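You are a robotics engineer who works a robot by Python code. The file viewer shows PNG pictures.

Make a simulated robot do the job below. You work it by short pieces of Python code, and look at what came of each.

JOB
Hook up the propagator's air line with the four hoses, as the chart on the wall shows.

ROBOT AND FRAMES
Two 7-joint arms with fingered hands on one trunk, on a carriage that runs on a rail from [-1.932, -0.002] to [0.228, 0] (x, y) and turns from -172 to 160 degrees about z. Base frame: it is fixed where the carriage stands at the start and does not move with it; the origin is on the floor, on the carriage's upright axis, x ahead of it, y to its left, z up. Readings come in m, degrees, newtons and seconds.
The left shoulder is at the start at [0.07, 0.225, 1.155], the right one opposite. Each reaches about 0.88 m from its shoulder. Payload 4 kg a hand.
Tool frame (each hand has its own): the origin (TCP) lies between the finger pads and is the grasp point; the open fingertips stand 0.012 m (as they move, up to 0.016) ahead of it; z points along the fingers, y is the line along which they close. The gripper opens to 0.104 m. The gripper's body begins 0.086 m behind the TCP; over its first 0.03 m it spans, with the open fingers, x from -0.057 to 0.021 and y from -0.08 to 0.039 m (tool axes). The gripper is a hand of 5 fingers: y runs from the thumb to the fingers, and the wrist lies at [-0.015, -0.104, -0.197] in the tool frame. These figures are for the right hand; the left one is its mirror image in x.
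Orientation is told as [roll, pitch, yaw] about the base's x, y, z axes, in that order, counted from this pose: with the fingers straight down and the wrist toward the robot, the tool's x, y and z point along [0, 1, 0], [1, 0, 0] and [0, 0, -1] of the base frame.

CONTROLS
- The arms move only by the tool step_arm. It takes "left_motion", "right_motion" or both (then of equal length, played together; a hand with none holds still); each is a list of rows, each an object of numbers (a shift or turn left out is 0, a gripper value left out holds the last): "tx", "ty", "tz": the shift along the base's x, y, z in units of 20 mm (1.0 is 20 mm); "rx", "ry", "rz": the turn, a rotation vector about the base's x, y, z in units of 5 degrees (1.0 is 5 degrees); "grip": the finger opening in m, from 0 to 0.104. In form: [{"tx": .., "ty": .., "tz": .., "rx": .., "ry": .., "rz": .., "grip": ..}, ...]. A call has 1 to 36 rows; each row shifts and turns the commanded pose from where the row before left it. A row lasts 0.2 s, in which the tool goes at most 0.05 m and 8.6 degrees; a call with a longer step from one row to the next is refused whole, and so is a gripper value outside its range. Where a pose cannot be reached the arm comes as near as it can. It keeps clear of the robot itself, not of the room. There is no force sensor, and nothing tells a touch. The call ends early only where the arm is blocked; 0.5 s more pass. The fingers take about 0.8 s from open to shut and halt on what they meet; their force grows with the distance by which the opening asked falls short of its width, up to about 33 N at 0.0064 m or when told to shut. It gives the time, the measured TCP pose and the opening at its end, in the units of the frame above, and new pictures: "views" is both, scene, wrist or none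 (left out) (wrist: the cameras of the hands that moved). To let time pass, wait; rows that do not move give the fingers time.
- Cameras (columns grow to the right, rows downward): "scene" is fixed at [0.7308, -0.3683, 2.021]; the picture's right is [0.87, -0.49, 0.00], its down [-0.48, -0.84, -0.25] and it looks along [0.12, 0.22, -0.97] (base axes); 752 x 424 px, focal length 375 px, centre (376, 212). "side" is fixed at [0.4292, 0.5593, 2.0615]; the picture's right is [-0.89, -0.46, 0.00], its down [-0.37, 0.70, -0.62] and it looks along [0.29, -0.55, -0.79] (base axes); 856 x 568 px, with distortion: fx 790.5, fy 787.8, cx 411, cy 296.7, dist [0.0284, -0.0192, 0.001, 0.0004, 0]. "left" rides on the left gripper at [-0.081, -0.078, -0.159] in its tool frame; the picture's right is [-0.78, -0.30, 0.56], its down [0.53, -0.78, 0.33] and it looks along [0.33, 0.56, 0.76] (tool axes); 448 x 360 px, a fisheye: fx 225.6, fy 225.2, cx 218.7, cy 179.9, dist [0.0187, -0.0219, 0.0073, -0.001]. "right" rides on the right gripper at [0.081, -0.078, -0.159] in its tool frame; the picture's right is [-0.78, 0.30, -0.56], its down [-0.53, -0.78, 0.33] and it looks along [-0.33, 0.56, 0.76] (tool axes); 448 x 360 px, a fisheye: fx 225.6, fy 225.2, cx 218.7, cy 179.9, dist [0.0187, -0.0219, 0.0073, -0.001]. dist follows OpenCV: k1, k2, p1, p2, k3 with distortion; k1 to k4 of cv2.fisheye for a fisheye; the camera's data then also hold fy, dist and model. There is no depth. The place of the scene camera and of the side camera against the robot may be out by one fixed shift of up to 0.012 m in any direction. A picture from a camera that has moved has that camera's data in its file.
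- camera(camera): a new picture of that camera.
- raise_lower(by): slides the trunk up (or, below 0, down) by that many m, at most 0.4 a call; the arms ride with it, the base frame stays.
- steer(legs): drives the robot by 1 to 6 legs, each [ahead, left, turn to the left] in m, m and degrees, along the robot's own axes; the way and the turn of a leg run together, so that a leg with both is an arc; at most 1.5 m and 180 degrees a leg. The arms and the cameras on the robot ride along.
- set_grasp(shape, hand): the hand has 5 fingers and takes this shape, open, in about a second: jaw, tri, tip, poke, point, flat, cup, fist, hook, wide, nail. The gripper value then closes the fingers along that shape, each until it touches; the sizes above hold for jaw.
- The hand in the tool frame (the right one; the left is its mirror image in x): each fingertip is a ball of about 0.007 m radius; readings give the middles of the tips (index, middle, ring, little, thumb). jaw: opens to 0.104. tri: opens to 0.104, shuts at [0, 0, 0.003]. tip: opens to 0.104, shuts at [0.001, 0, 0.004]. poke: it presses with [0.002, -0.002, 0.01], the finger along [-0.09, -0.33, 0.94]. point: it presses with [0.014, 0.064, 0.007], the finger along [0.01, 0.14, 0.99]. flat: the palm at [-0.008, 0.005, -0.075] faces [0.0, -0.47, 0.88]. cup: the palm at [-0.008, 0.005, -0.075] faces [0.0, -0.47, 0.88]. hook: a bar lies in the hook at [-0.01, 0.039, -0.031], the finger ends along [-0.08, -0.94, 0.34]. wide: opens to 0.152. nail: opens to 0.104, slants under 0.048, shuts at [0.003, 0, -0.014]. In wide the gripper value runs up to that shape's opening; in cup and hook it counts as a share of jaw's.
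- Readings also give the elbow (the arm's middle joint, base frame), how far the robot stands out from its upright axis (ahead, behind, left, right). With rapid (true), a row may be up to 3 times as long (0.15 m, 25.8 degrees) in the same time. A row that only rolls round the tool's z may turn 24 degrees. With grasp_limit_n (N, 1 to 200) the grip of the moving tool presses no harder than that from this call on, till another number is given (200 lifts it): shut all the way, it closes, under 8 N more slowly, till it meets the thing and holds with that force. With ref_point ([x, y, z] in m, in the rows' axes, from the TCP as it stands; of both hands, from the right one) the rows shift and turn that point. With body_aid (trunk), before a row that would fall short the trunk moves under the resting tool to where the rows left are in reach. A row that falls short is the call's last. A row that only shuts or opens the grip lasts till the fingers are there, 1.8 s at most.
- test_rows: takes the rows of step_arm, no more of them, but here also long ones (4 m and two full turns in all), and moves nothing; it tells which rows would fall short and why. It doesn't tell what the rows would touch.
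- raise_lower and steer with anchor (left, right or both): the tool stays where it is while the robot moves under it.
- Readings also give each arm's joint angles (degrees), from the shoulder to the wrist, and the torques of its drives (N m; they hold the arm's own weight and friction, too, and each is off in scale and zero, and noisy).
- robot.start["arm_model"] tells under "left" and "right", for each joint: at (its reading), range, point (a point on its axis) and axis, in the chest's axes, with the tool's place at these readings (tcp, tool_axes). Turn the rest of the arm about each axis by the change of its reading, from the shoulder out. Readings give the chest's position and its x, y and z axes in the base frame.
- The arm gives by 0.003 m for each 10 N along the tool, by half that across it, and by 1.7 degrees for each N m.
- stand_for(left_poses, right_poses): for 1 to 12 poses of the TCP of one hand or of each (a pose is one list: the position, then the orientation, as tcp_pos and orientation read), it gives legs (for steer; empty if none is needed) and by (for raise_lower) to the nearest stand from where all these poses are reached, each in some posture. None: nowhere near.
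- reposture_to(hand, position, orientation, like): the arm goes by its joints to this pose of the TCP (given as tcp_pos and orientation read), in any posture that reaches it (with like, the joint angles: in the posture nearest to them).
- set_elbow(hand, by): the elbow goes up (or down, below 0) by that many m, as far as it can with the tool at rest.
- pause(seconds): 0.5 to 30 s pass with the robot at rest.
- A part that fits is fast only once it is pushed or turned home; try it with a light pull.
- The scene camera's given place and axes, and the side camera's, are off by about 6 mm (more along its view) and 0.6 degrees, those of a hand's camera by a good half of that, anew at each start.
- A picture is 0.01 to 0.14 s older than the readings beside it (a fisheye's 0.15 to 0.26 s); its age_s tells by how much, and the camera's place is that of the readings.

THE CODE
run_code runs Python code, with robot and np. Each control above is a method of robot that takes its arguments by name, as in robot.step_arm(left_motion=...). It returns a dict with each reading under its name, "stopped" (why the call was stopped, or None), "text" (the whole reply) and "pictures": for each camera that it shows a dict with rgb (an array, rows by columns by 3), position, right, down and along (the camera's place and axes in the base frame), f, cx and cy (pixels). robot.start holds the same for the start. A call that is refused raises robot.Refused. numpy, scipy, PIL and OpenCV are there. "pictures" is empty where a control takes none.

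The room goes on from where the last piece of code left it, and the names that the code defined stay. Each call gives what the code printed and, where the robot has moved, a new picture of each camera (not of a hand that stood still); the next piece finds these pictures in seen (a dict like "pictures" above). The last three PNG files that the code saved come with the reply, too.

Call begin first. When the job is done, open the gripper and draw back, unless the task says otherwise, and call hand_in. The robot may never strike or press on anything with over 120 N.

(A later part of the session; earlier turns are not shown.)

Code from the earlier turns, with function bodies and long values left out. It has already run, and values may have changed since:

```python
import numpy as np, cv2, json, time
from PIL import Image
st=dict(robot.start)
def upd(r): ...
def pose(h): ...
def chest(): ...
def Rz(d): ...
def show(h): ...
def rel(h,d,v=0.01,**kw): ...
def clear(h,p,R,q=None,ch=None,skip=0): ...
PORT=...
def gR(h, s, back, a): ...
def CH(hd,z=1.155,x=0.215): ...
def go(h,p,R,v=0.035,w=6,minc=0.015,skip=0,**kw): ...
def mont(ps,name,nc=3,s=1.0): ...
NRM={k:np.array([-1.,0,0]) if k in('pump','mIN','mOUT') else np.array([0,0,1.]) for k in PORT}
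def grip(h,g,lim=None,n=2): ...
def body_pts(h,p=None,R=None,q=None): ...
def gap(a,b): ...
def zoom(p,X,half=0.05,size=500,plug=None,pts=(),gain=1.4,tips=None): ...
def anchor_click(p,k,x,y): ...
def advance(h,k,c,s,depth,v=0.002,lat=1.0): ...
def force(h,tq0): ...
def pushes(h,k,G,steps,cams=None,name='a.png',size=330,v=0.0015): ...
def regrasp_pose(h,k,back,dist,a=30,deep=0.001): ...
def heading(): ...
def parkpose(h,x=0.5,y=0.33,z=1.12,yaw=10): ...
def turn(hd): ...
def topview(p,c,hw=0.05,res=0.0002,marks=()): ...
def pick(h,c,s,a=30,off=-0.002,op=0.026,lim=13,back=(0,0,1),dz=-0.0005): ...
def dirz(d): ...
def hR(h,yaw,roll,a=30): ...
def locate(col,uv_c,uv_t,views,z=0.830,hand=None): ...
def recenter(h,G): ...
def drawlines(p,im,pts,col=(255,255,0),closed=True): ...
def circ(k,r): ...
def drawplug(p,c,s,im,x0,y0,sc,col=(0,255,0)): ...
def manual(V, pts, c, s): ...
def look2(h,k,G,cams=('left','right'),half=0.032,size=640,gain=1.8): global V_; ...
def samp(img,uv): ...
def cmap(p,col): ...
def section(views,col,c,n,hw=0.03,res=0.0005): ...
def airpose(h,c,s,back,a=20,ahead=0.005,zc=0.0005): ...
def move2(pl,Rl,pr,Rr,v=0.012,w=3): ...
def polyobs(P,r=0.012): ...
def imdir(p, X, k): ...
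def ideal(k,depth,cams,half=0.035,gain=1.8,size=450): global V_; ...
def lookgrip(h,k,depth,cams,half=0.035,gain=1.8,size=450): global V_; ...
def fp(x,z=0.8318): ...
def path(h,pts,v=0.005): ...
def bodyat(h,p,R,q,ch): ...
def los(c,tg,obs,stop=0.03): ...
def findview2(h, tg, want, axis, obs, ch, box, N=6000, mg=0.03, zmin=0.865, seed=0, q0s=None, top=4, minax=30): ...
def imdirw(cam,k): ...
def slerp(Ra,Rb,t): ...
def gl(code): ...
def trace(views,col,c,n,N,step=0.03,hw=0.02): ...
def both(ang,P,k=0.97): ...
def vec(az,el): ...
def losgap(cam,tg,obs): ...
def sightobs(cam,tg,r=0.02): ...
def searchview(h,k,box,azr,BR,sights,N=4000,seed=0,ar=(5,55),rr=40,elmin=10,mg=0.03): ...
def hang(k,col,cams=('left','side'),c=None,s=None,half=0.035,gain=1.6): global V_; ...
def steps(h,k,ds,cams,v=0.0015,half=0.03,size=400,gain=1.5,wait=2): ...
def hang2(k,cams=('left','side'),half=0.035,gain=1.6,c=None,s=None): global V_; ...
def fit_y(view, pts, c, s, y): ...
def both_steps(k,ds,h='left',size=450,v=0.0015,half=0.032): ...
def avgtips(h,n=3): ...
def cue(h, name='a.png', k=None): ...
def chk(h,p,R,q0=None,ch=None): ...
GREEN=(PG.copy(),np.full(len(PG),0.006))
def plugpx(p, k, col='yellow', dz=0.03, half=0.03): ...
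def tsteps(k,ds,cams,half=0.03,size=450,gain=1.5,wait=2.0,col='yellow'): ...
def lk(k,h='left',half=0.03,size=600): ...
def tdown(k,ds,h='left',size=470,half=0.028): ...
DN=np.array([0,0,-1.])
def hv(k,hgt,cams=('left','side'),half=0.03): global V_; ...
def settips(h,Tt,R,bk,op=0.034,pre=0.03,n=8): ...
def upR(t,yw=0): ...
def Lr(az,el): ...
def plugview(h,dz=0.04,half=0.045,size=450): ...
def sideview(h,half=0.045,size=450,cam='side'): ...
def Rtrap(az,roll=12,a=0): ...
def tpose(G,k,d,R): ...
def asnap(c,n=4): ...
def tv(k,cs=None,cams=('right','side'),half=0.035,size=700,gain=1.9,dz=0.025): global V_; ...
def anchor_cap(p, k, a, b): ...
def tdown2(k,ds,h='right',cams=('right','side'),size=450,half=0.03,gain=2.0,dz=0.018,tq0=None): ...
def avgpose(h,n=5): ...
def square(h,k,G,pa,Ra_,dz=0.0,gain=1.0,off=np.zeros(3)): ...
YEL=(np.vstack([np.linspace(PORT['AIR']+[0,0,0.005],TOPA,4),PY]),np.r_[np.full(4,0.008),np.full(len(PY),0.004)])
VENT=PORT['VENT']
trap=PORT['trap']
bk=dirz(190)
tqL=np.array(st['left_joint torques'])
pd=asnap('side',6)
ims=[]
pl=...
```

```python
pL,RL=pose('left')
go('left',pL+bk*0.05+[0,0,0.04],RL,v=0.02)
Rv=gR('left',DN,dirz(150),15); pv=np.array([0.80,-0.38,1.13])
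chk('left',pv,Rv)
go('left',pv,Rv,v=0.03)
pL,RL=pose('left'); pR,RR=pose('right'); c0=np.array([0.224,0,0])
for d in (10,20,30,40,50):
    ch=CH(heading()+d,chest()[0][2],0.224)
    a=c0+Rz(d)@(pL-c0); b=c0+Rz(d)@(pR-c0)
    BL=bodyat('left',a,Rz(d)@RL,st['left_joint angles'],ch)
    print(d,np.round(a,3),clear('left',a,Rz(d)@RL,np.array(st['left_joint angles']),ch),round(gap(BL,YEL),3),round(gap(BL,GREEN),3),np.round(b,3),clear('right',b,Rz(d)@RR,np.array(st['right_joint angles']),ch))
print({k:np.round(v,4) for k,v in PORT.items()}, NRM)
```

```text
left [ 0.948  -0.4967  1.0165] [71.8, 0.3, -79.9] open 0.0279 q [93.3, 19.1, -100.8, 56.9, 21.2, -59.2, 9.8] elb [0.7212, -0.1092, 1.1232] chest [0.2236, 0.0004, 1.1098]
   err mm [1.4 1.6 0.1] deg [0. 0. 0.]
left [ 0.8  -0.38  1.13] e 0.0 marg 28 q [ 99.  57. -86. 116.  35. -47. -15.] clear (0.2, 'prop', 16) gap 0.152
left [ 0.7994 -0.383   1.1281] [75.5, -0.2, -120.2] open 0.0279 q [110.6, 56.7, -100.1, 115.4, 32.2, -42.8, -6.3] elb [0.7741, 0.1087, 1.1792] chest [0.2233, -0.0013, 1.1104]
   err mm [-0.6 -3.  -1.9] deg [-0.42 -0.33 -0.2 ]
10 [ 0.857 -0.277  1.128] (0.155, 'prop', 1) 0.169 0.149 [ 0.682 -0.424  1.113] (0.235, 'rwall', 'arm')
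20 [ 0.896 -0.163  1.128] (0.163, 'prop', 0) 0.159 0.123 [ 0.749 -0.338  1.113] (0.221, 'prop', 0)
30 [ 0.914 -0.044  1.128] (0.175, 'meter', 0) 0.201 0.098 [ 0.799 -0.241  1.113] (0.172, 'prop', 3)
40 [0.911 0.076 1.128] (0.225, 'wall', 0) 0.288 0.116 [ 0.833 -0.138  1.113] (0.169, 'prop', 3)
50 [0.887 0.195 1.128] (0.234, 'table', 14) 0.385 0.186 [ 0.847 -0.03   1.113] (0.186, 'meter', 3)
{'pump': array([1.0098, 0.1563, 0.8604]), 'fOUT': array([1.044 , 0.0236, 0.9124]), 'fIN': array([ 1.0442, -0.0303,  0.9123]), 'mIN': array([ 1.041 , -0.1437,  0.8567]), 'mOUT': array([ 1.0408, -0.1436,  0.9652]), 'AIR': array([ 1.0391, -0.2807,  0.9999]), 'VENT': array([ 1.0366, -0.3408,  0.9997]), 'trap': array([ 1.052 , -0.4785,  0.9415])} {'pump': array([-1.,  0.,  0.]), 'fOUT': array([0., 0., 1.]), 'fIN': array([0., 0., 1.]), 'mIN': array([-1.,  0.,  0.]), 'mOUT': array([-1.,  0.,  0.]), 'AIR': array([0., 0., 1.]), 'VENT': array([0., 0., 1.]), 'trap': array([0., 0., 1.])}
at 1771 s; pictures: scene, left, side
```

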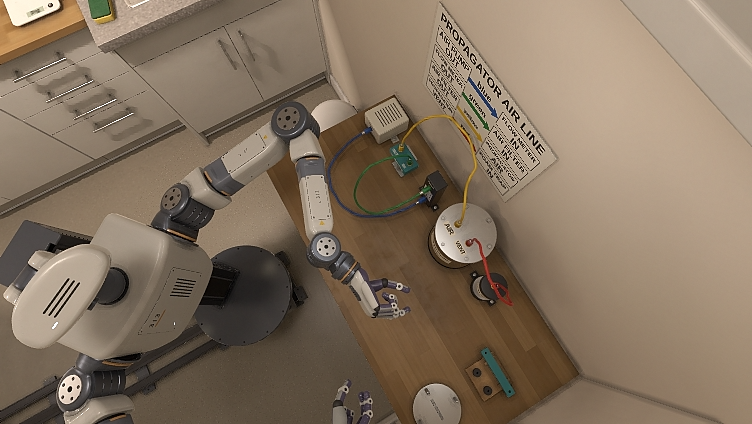

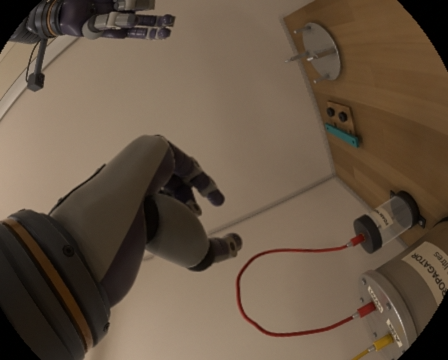

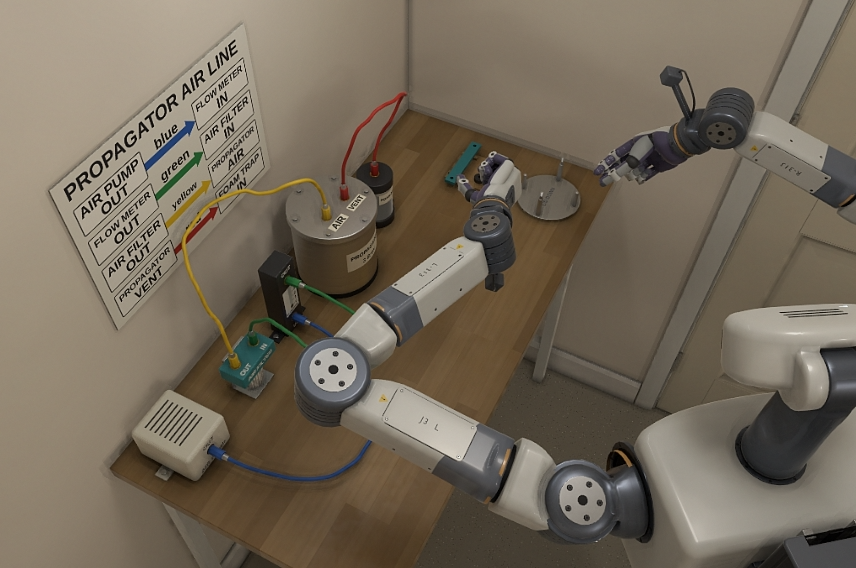

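```python
turn(heading()+35); show('left'); show('right')
upd(robot.pause(seconds=0.6))
V_=[asnap(c,6) for c in ('left','side')]
ks=['pump','mIN','mOUT','fIN','fOUT','AIR']
mont([zoom(p,PORT[k]+NRM[k]*0.015,0.032,300,(PORT[k]+NRM[k]*0.013,-NRM[k]) if j else None,[],gain=1.7) for p in V_ for j in (0,1) for k in ks],'a.png',6)
```

```text
heading -15.783270393326045 [0.2233, 0.0033, -16.0] [0.682, 2.319, 0.568, 0.77]
left [0.9142 0.0195 1.1284] [75.4, 0.0, -84.8] open 0.0279 q [110.5, 56.7, -100.1, 115.4, 32.2, -42.9, -6.3] elb [0.6114, 0.4103, 1.1763] chest [0.2232, -0.0017, 1.1104]
right [ 0.8196 -0.1888  1.1129] [45.6, 31.3, -35.4] open 0.0366 q [103.2, 32.3, -81.0, 84.5, -83.6, 69.3, -79.3] elb [0.4635, -0.4716, 1.1824] chest [0.2232, -0.0017, 1.1104]
at 1774 s; pictures: scene, right, left, side, a.png
```

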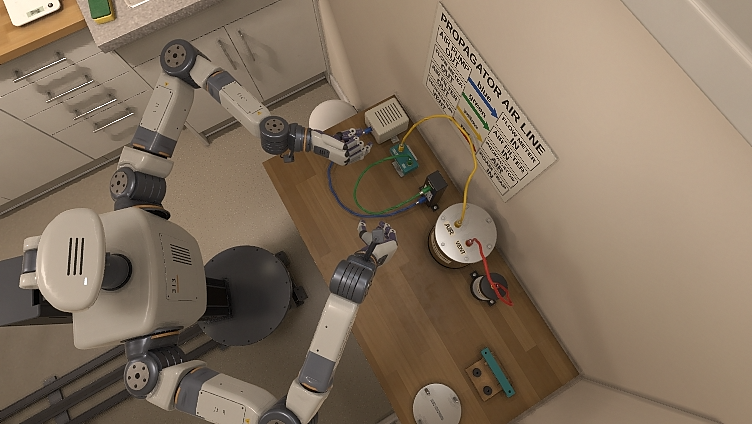

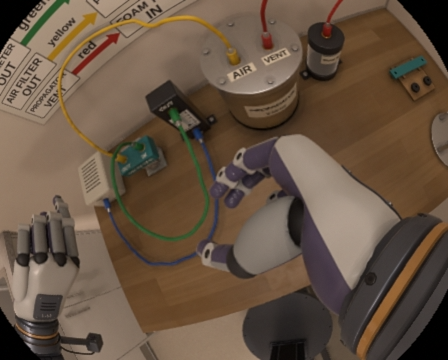

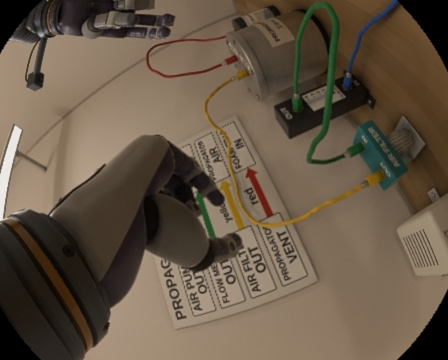

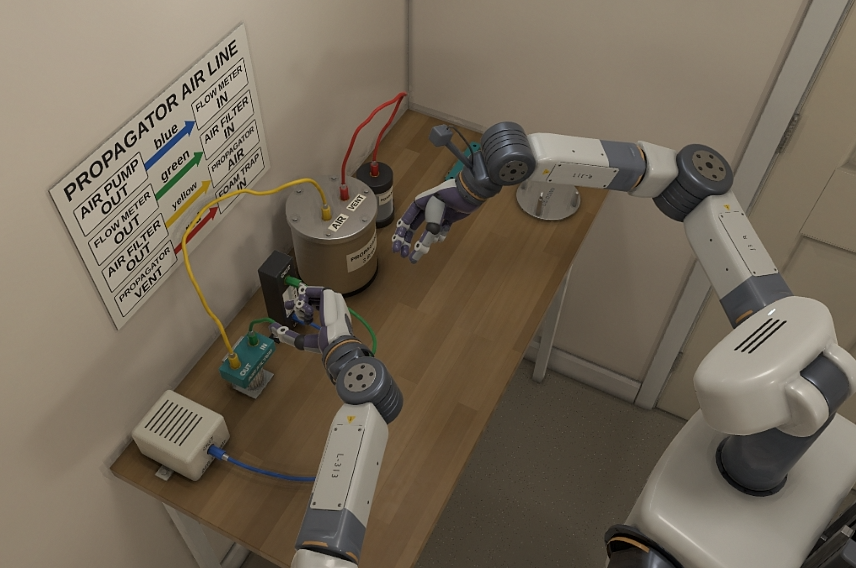

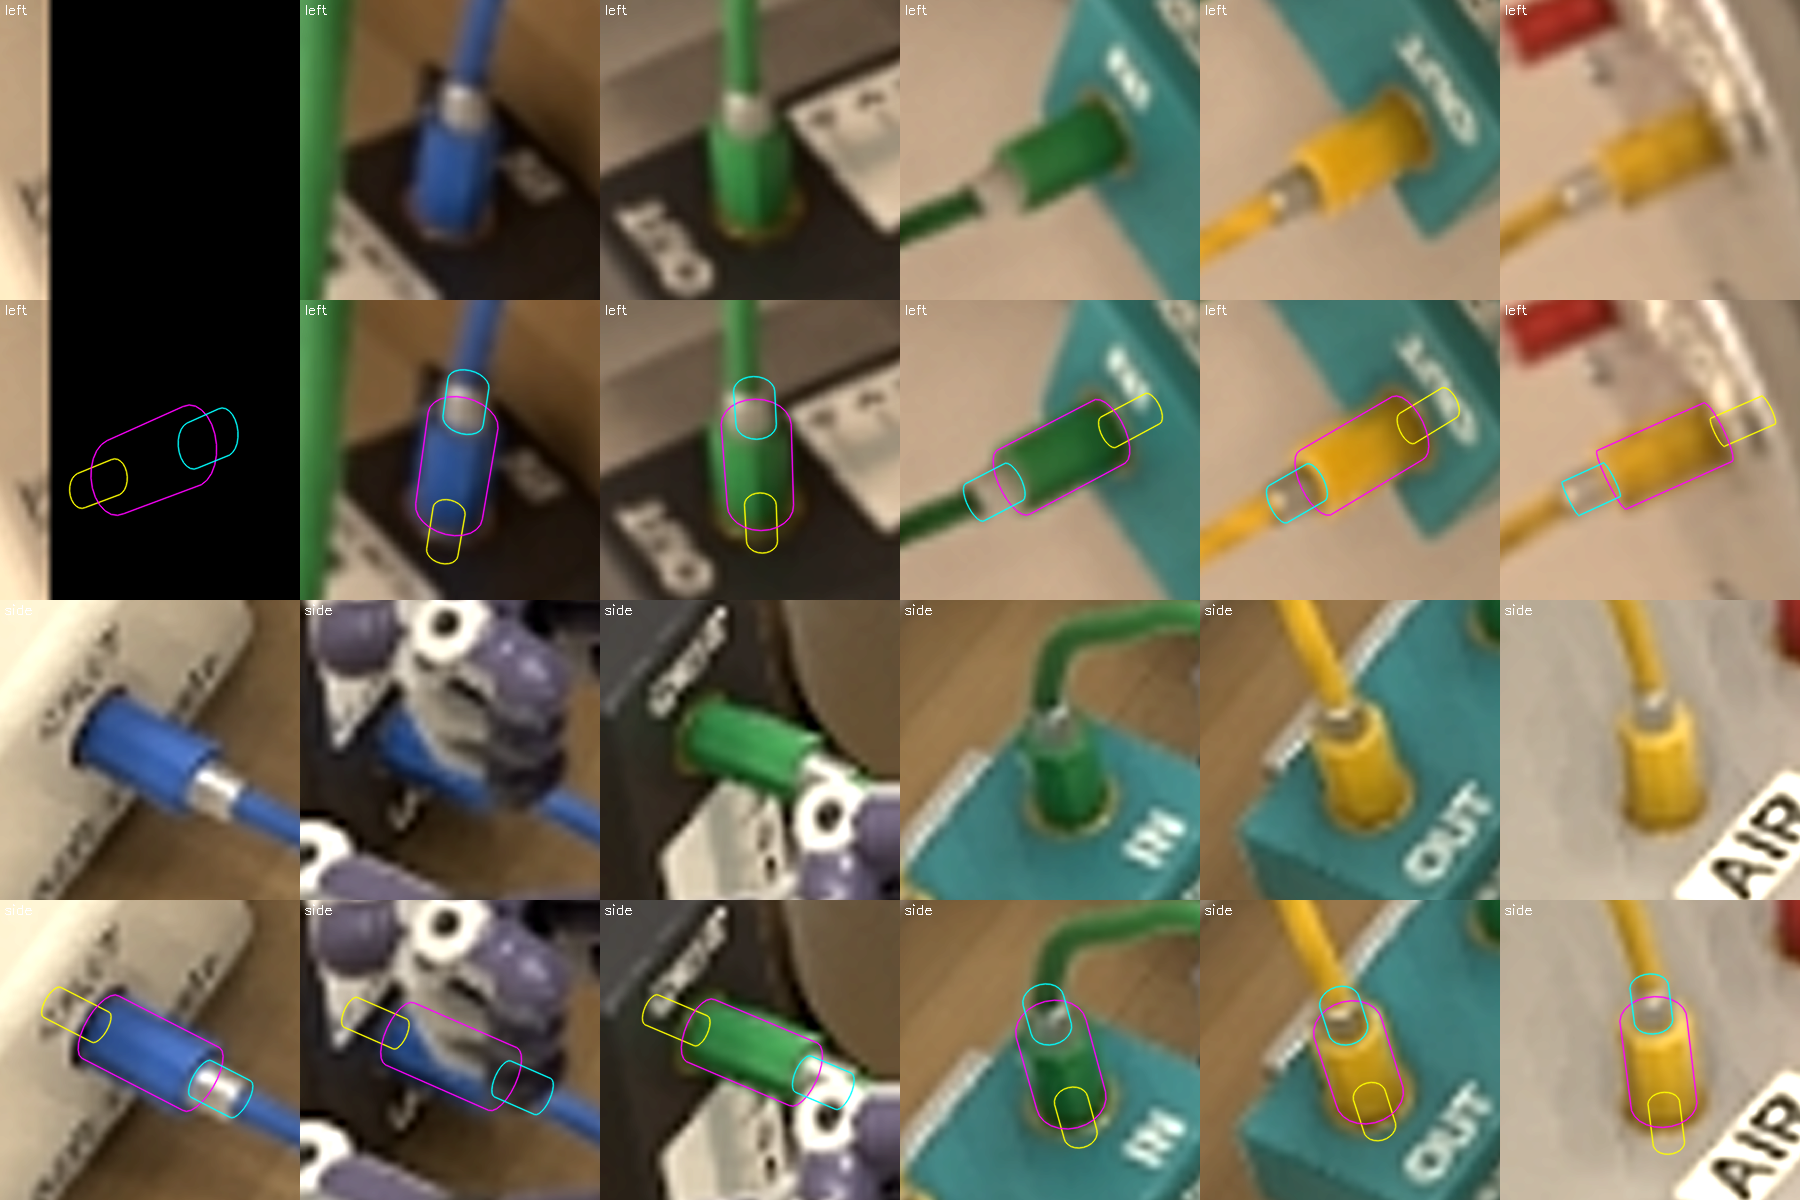

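```python
upd(robot.step_arm(left_motion=[{'grip':0.09},{},{},{}],right_motion=[{'grip':0.09},{},{},{}]))
pL,RL=pose('left'); pR,RR=pose('right')
print(gap(body_pts('left'),body_pts('right')))
go('left',pL+[-0.06,0.02,0.03],RL,v=0.03)
turn(0)
r=upd(robot.steer(legs=[[-0.22,0,0]])); print(r['stopped'],st['robot x, y, heading']); show('left'); show('right')
upd(robot.pause(seconds=5))
pd=asnap('side',8); ps=asnap('scene',4)
ks=['pump','mIN','mOUT','fIN','fOUT','AIR','VENT','trap']
mont([zoom(pd,PORT[k]+NRM[k]*0.015,0.035,400,None,[],gain=1.6) for k in ks],'a.png',4)
Image.fromarray(np.clip(cv2.resize(pd['rgb'][10:500,30:640],None,fx=2.4,fy=2.4,interpolation=cv2.INTER_CUBIC)*1.3,0,255).astype(np.uint8)).save('b.png')
p0=robot.start['pictures']
mont([p0['side'],pd,p0['scene'],ps],'c.png',2)
```

```text
0.14816926808695907
left [0.8554 0.0407 1.1571] [75.4, -0.1, -84.8] open 0.0908 q [115.9, 62.6, -97.4, 126.2, 39.1, -49.6, -8.7] elb [0.5858, 0.4355, 1.1876] chest [0.2235, -0.0013, 1.1104]
   err mm [ 0.5  0.4 -1.2] deg [-0.  -0.  -0.1]
heading -0.005729577932209639 [0.2245, 0.0002, 0.1] [0.689, 2.375, 0.584, 0.464]
None [0.0052, 0.0019, -0.3]
left [0.6054 0.2069 1.1581] [75.4, -0.2, -69.2] open 0.0908 q [115.9, 62.5, -97.4, 126.1, 39.2, -49.6, -8.7] elb [0.2372, 0.516, 1.1821] chest [0.0065, -0.0006, 1.1098]
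right [ 0.6299 -0.0207  1.1131] [45.5, 31.2, -20.0] open 0.0911 q [103.2, 32.3, -81.0, 84.5, -83.6, 69.3, -79.3] elb [0.3602, -0.3918, 1.1817] chest [0.0065, -0.0006, 1.1098]
at 1785 s; pictures: scene, right, left, side, a.png, b.png, c.png
```

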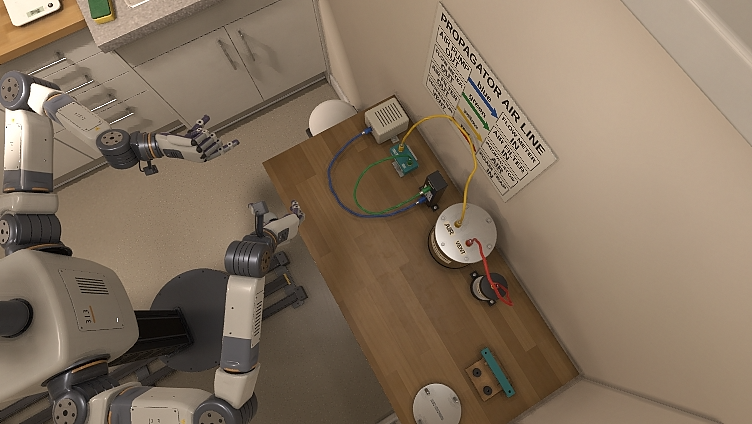

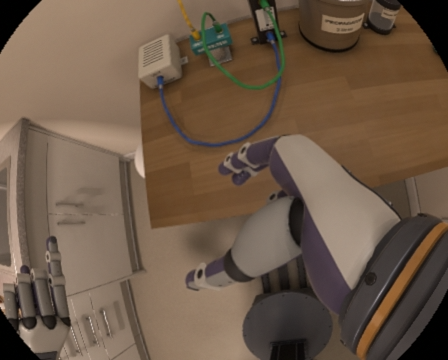

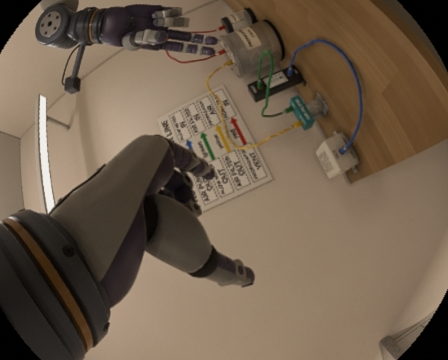

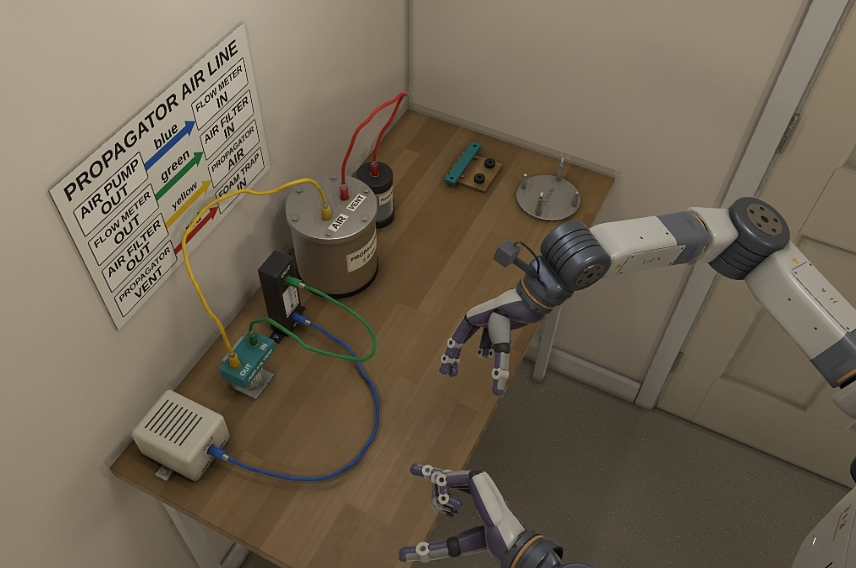

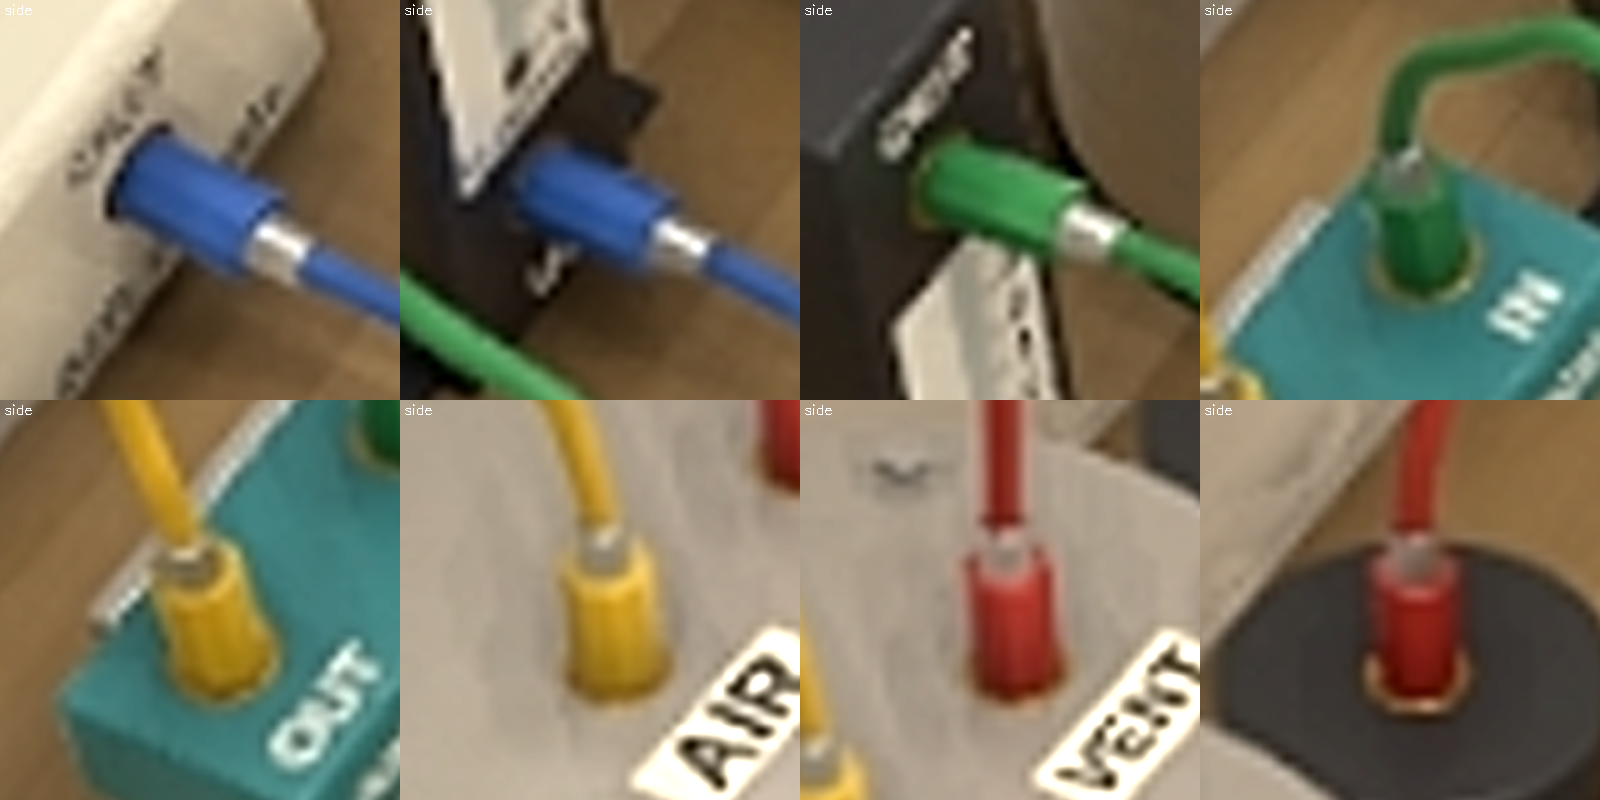

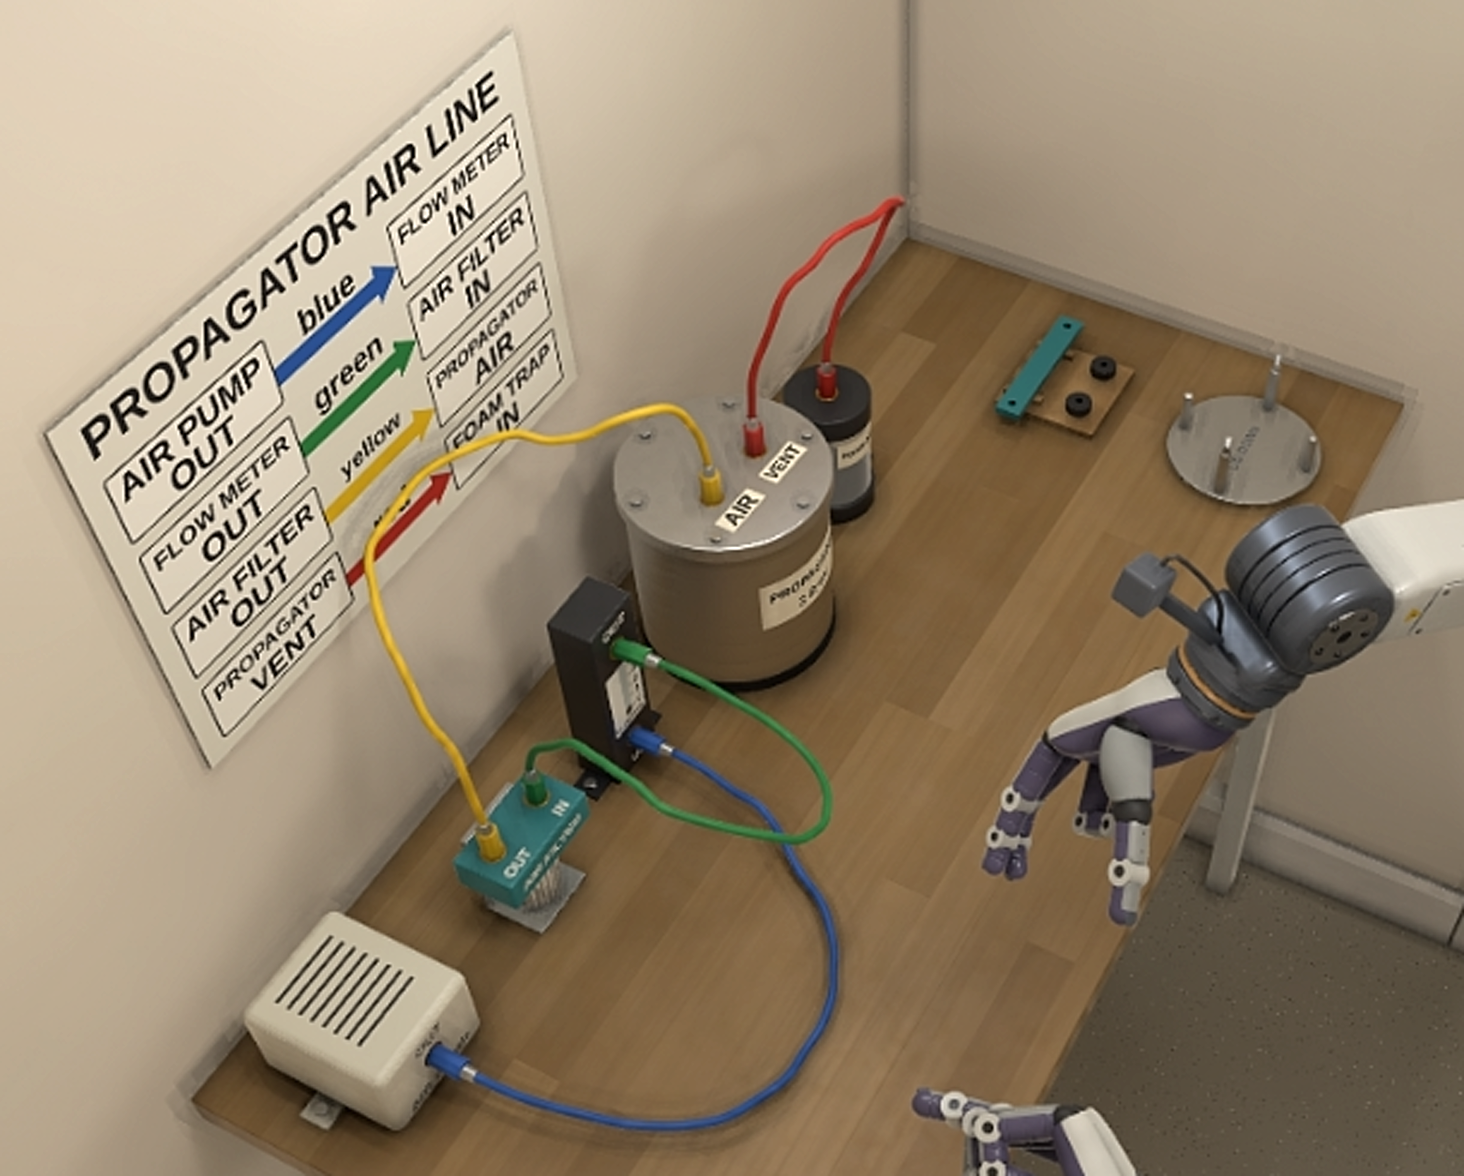

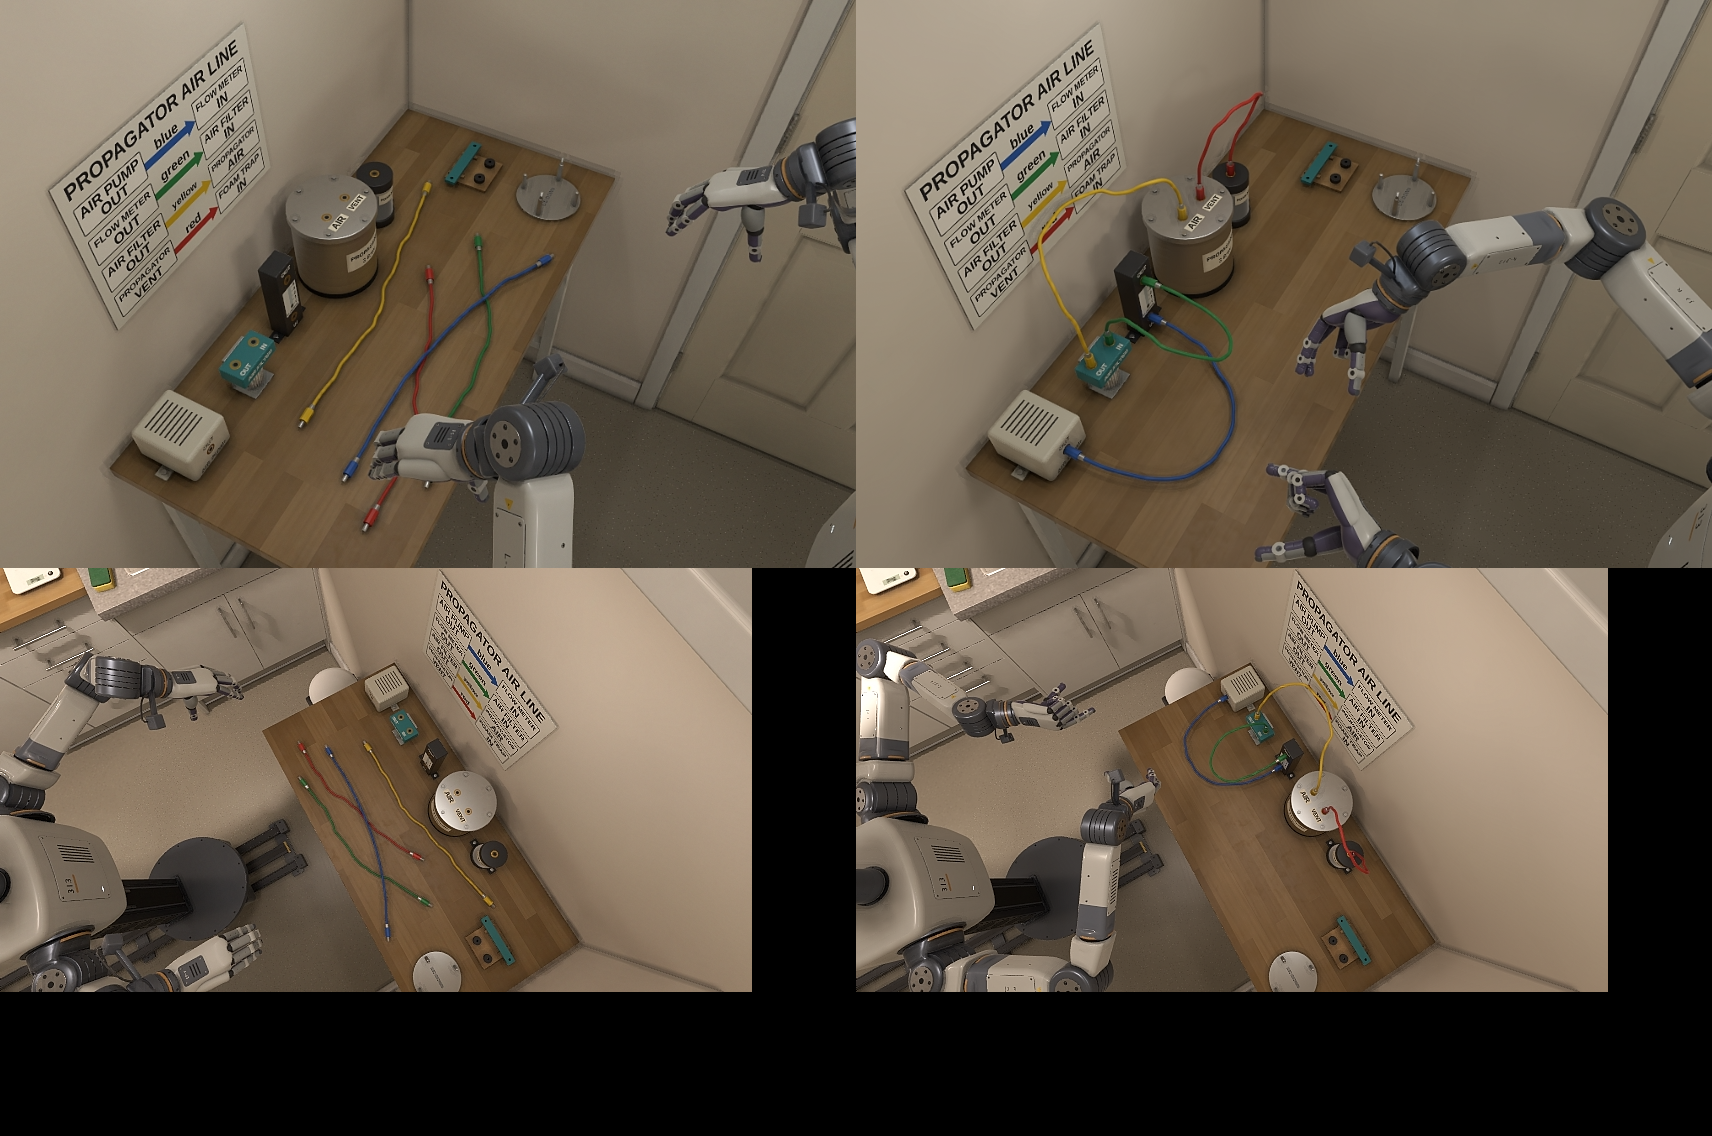

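Request:
hand_in()

```text
Handed in.
```

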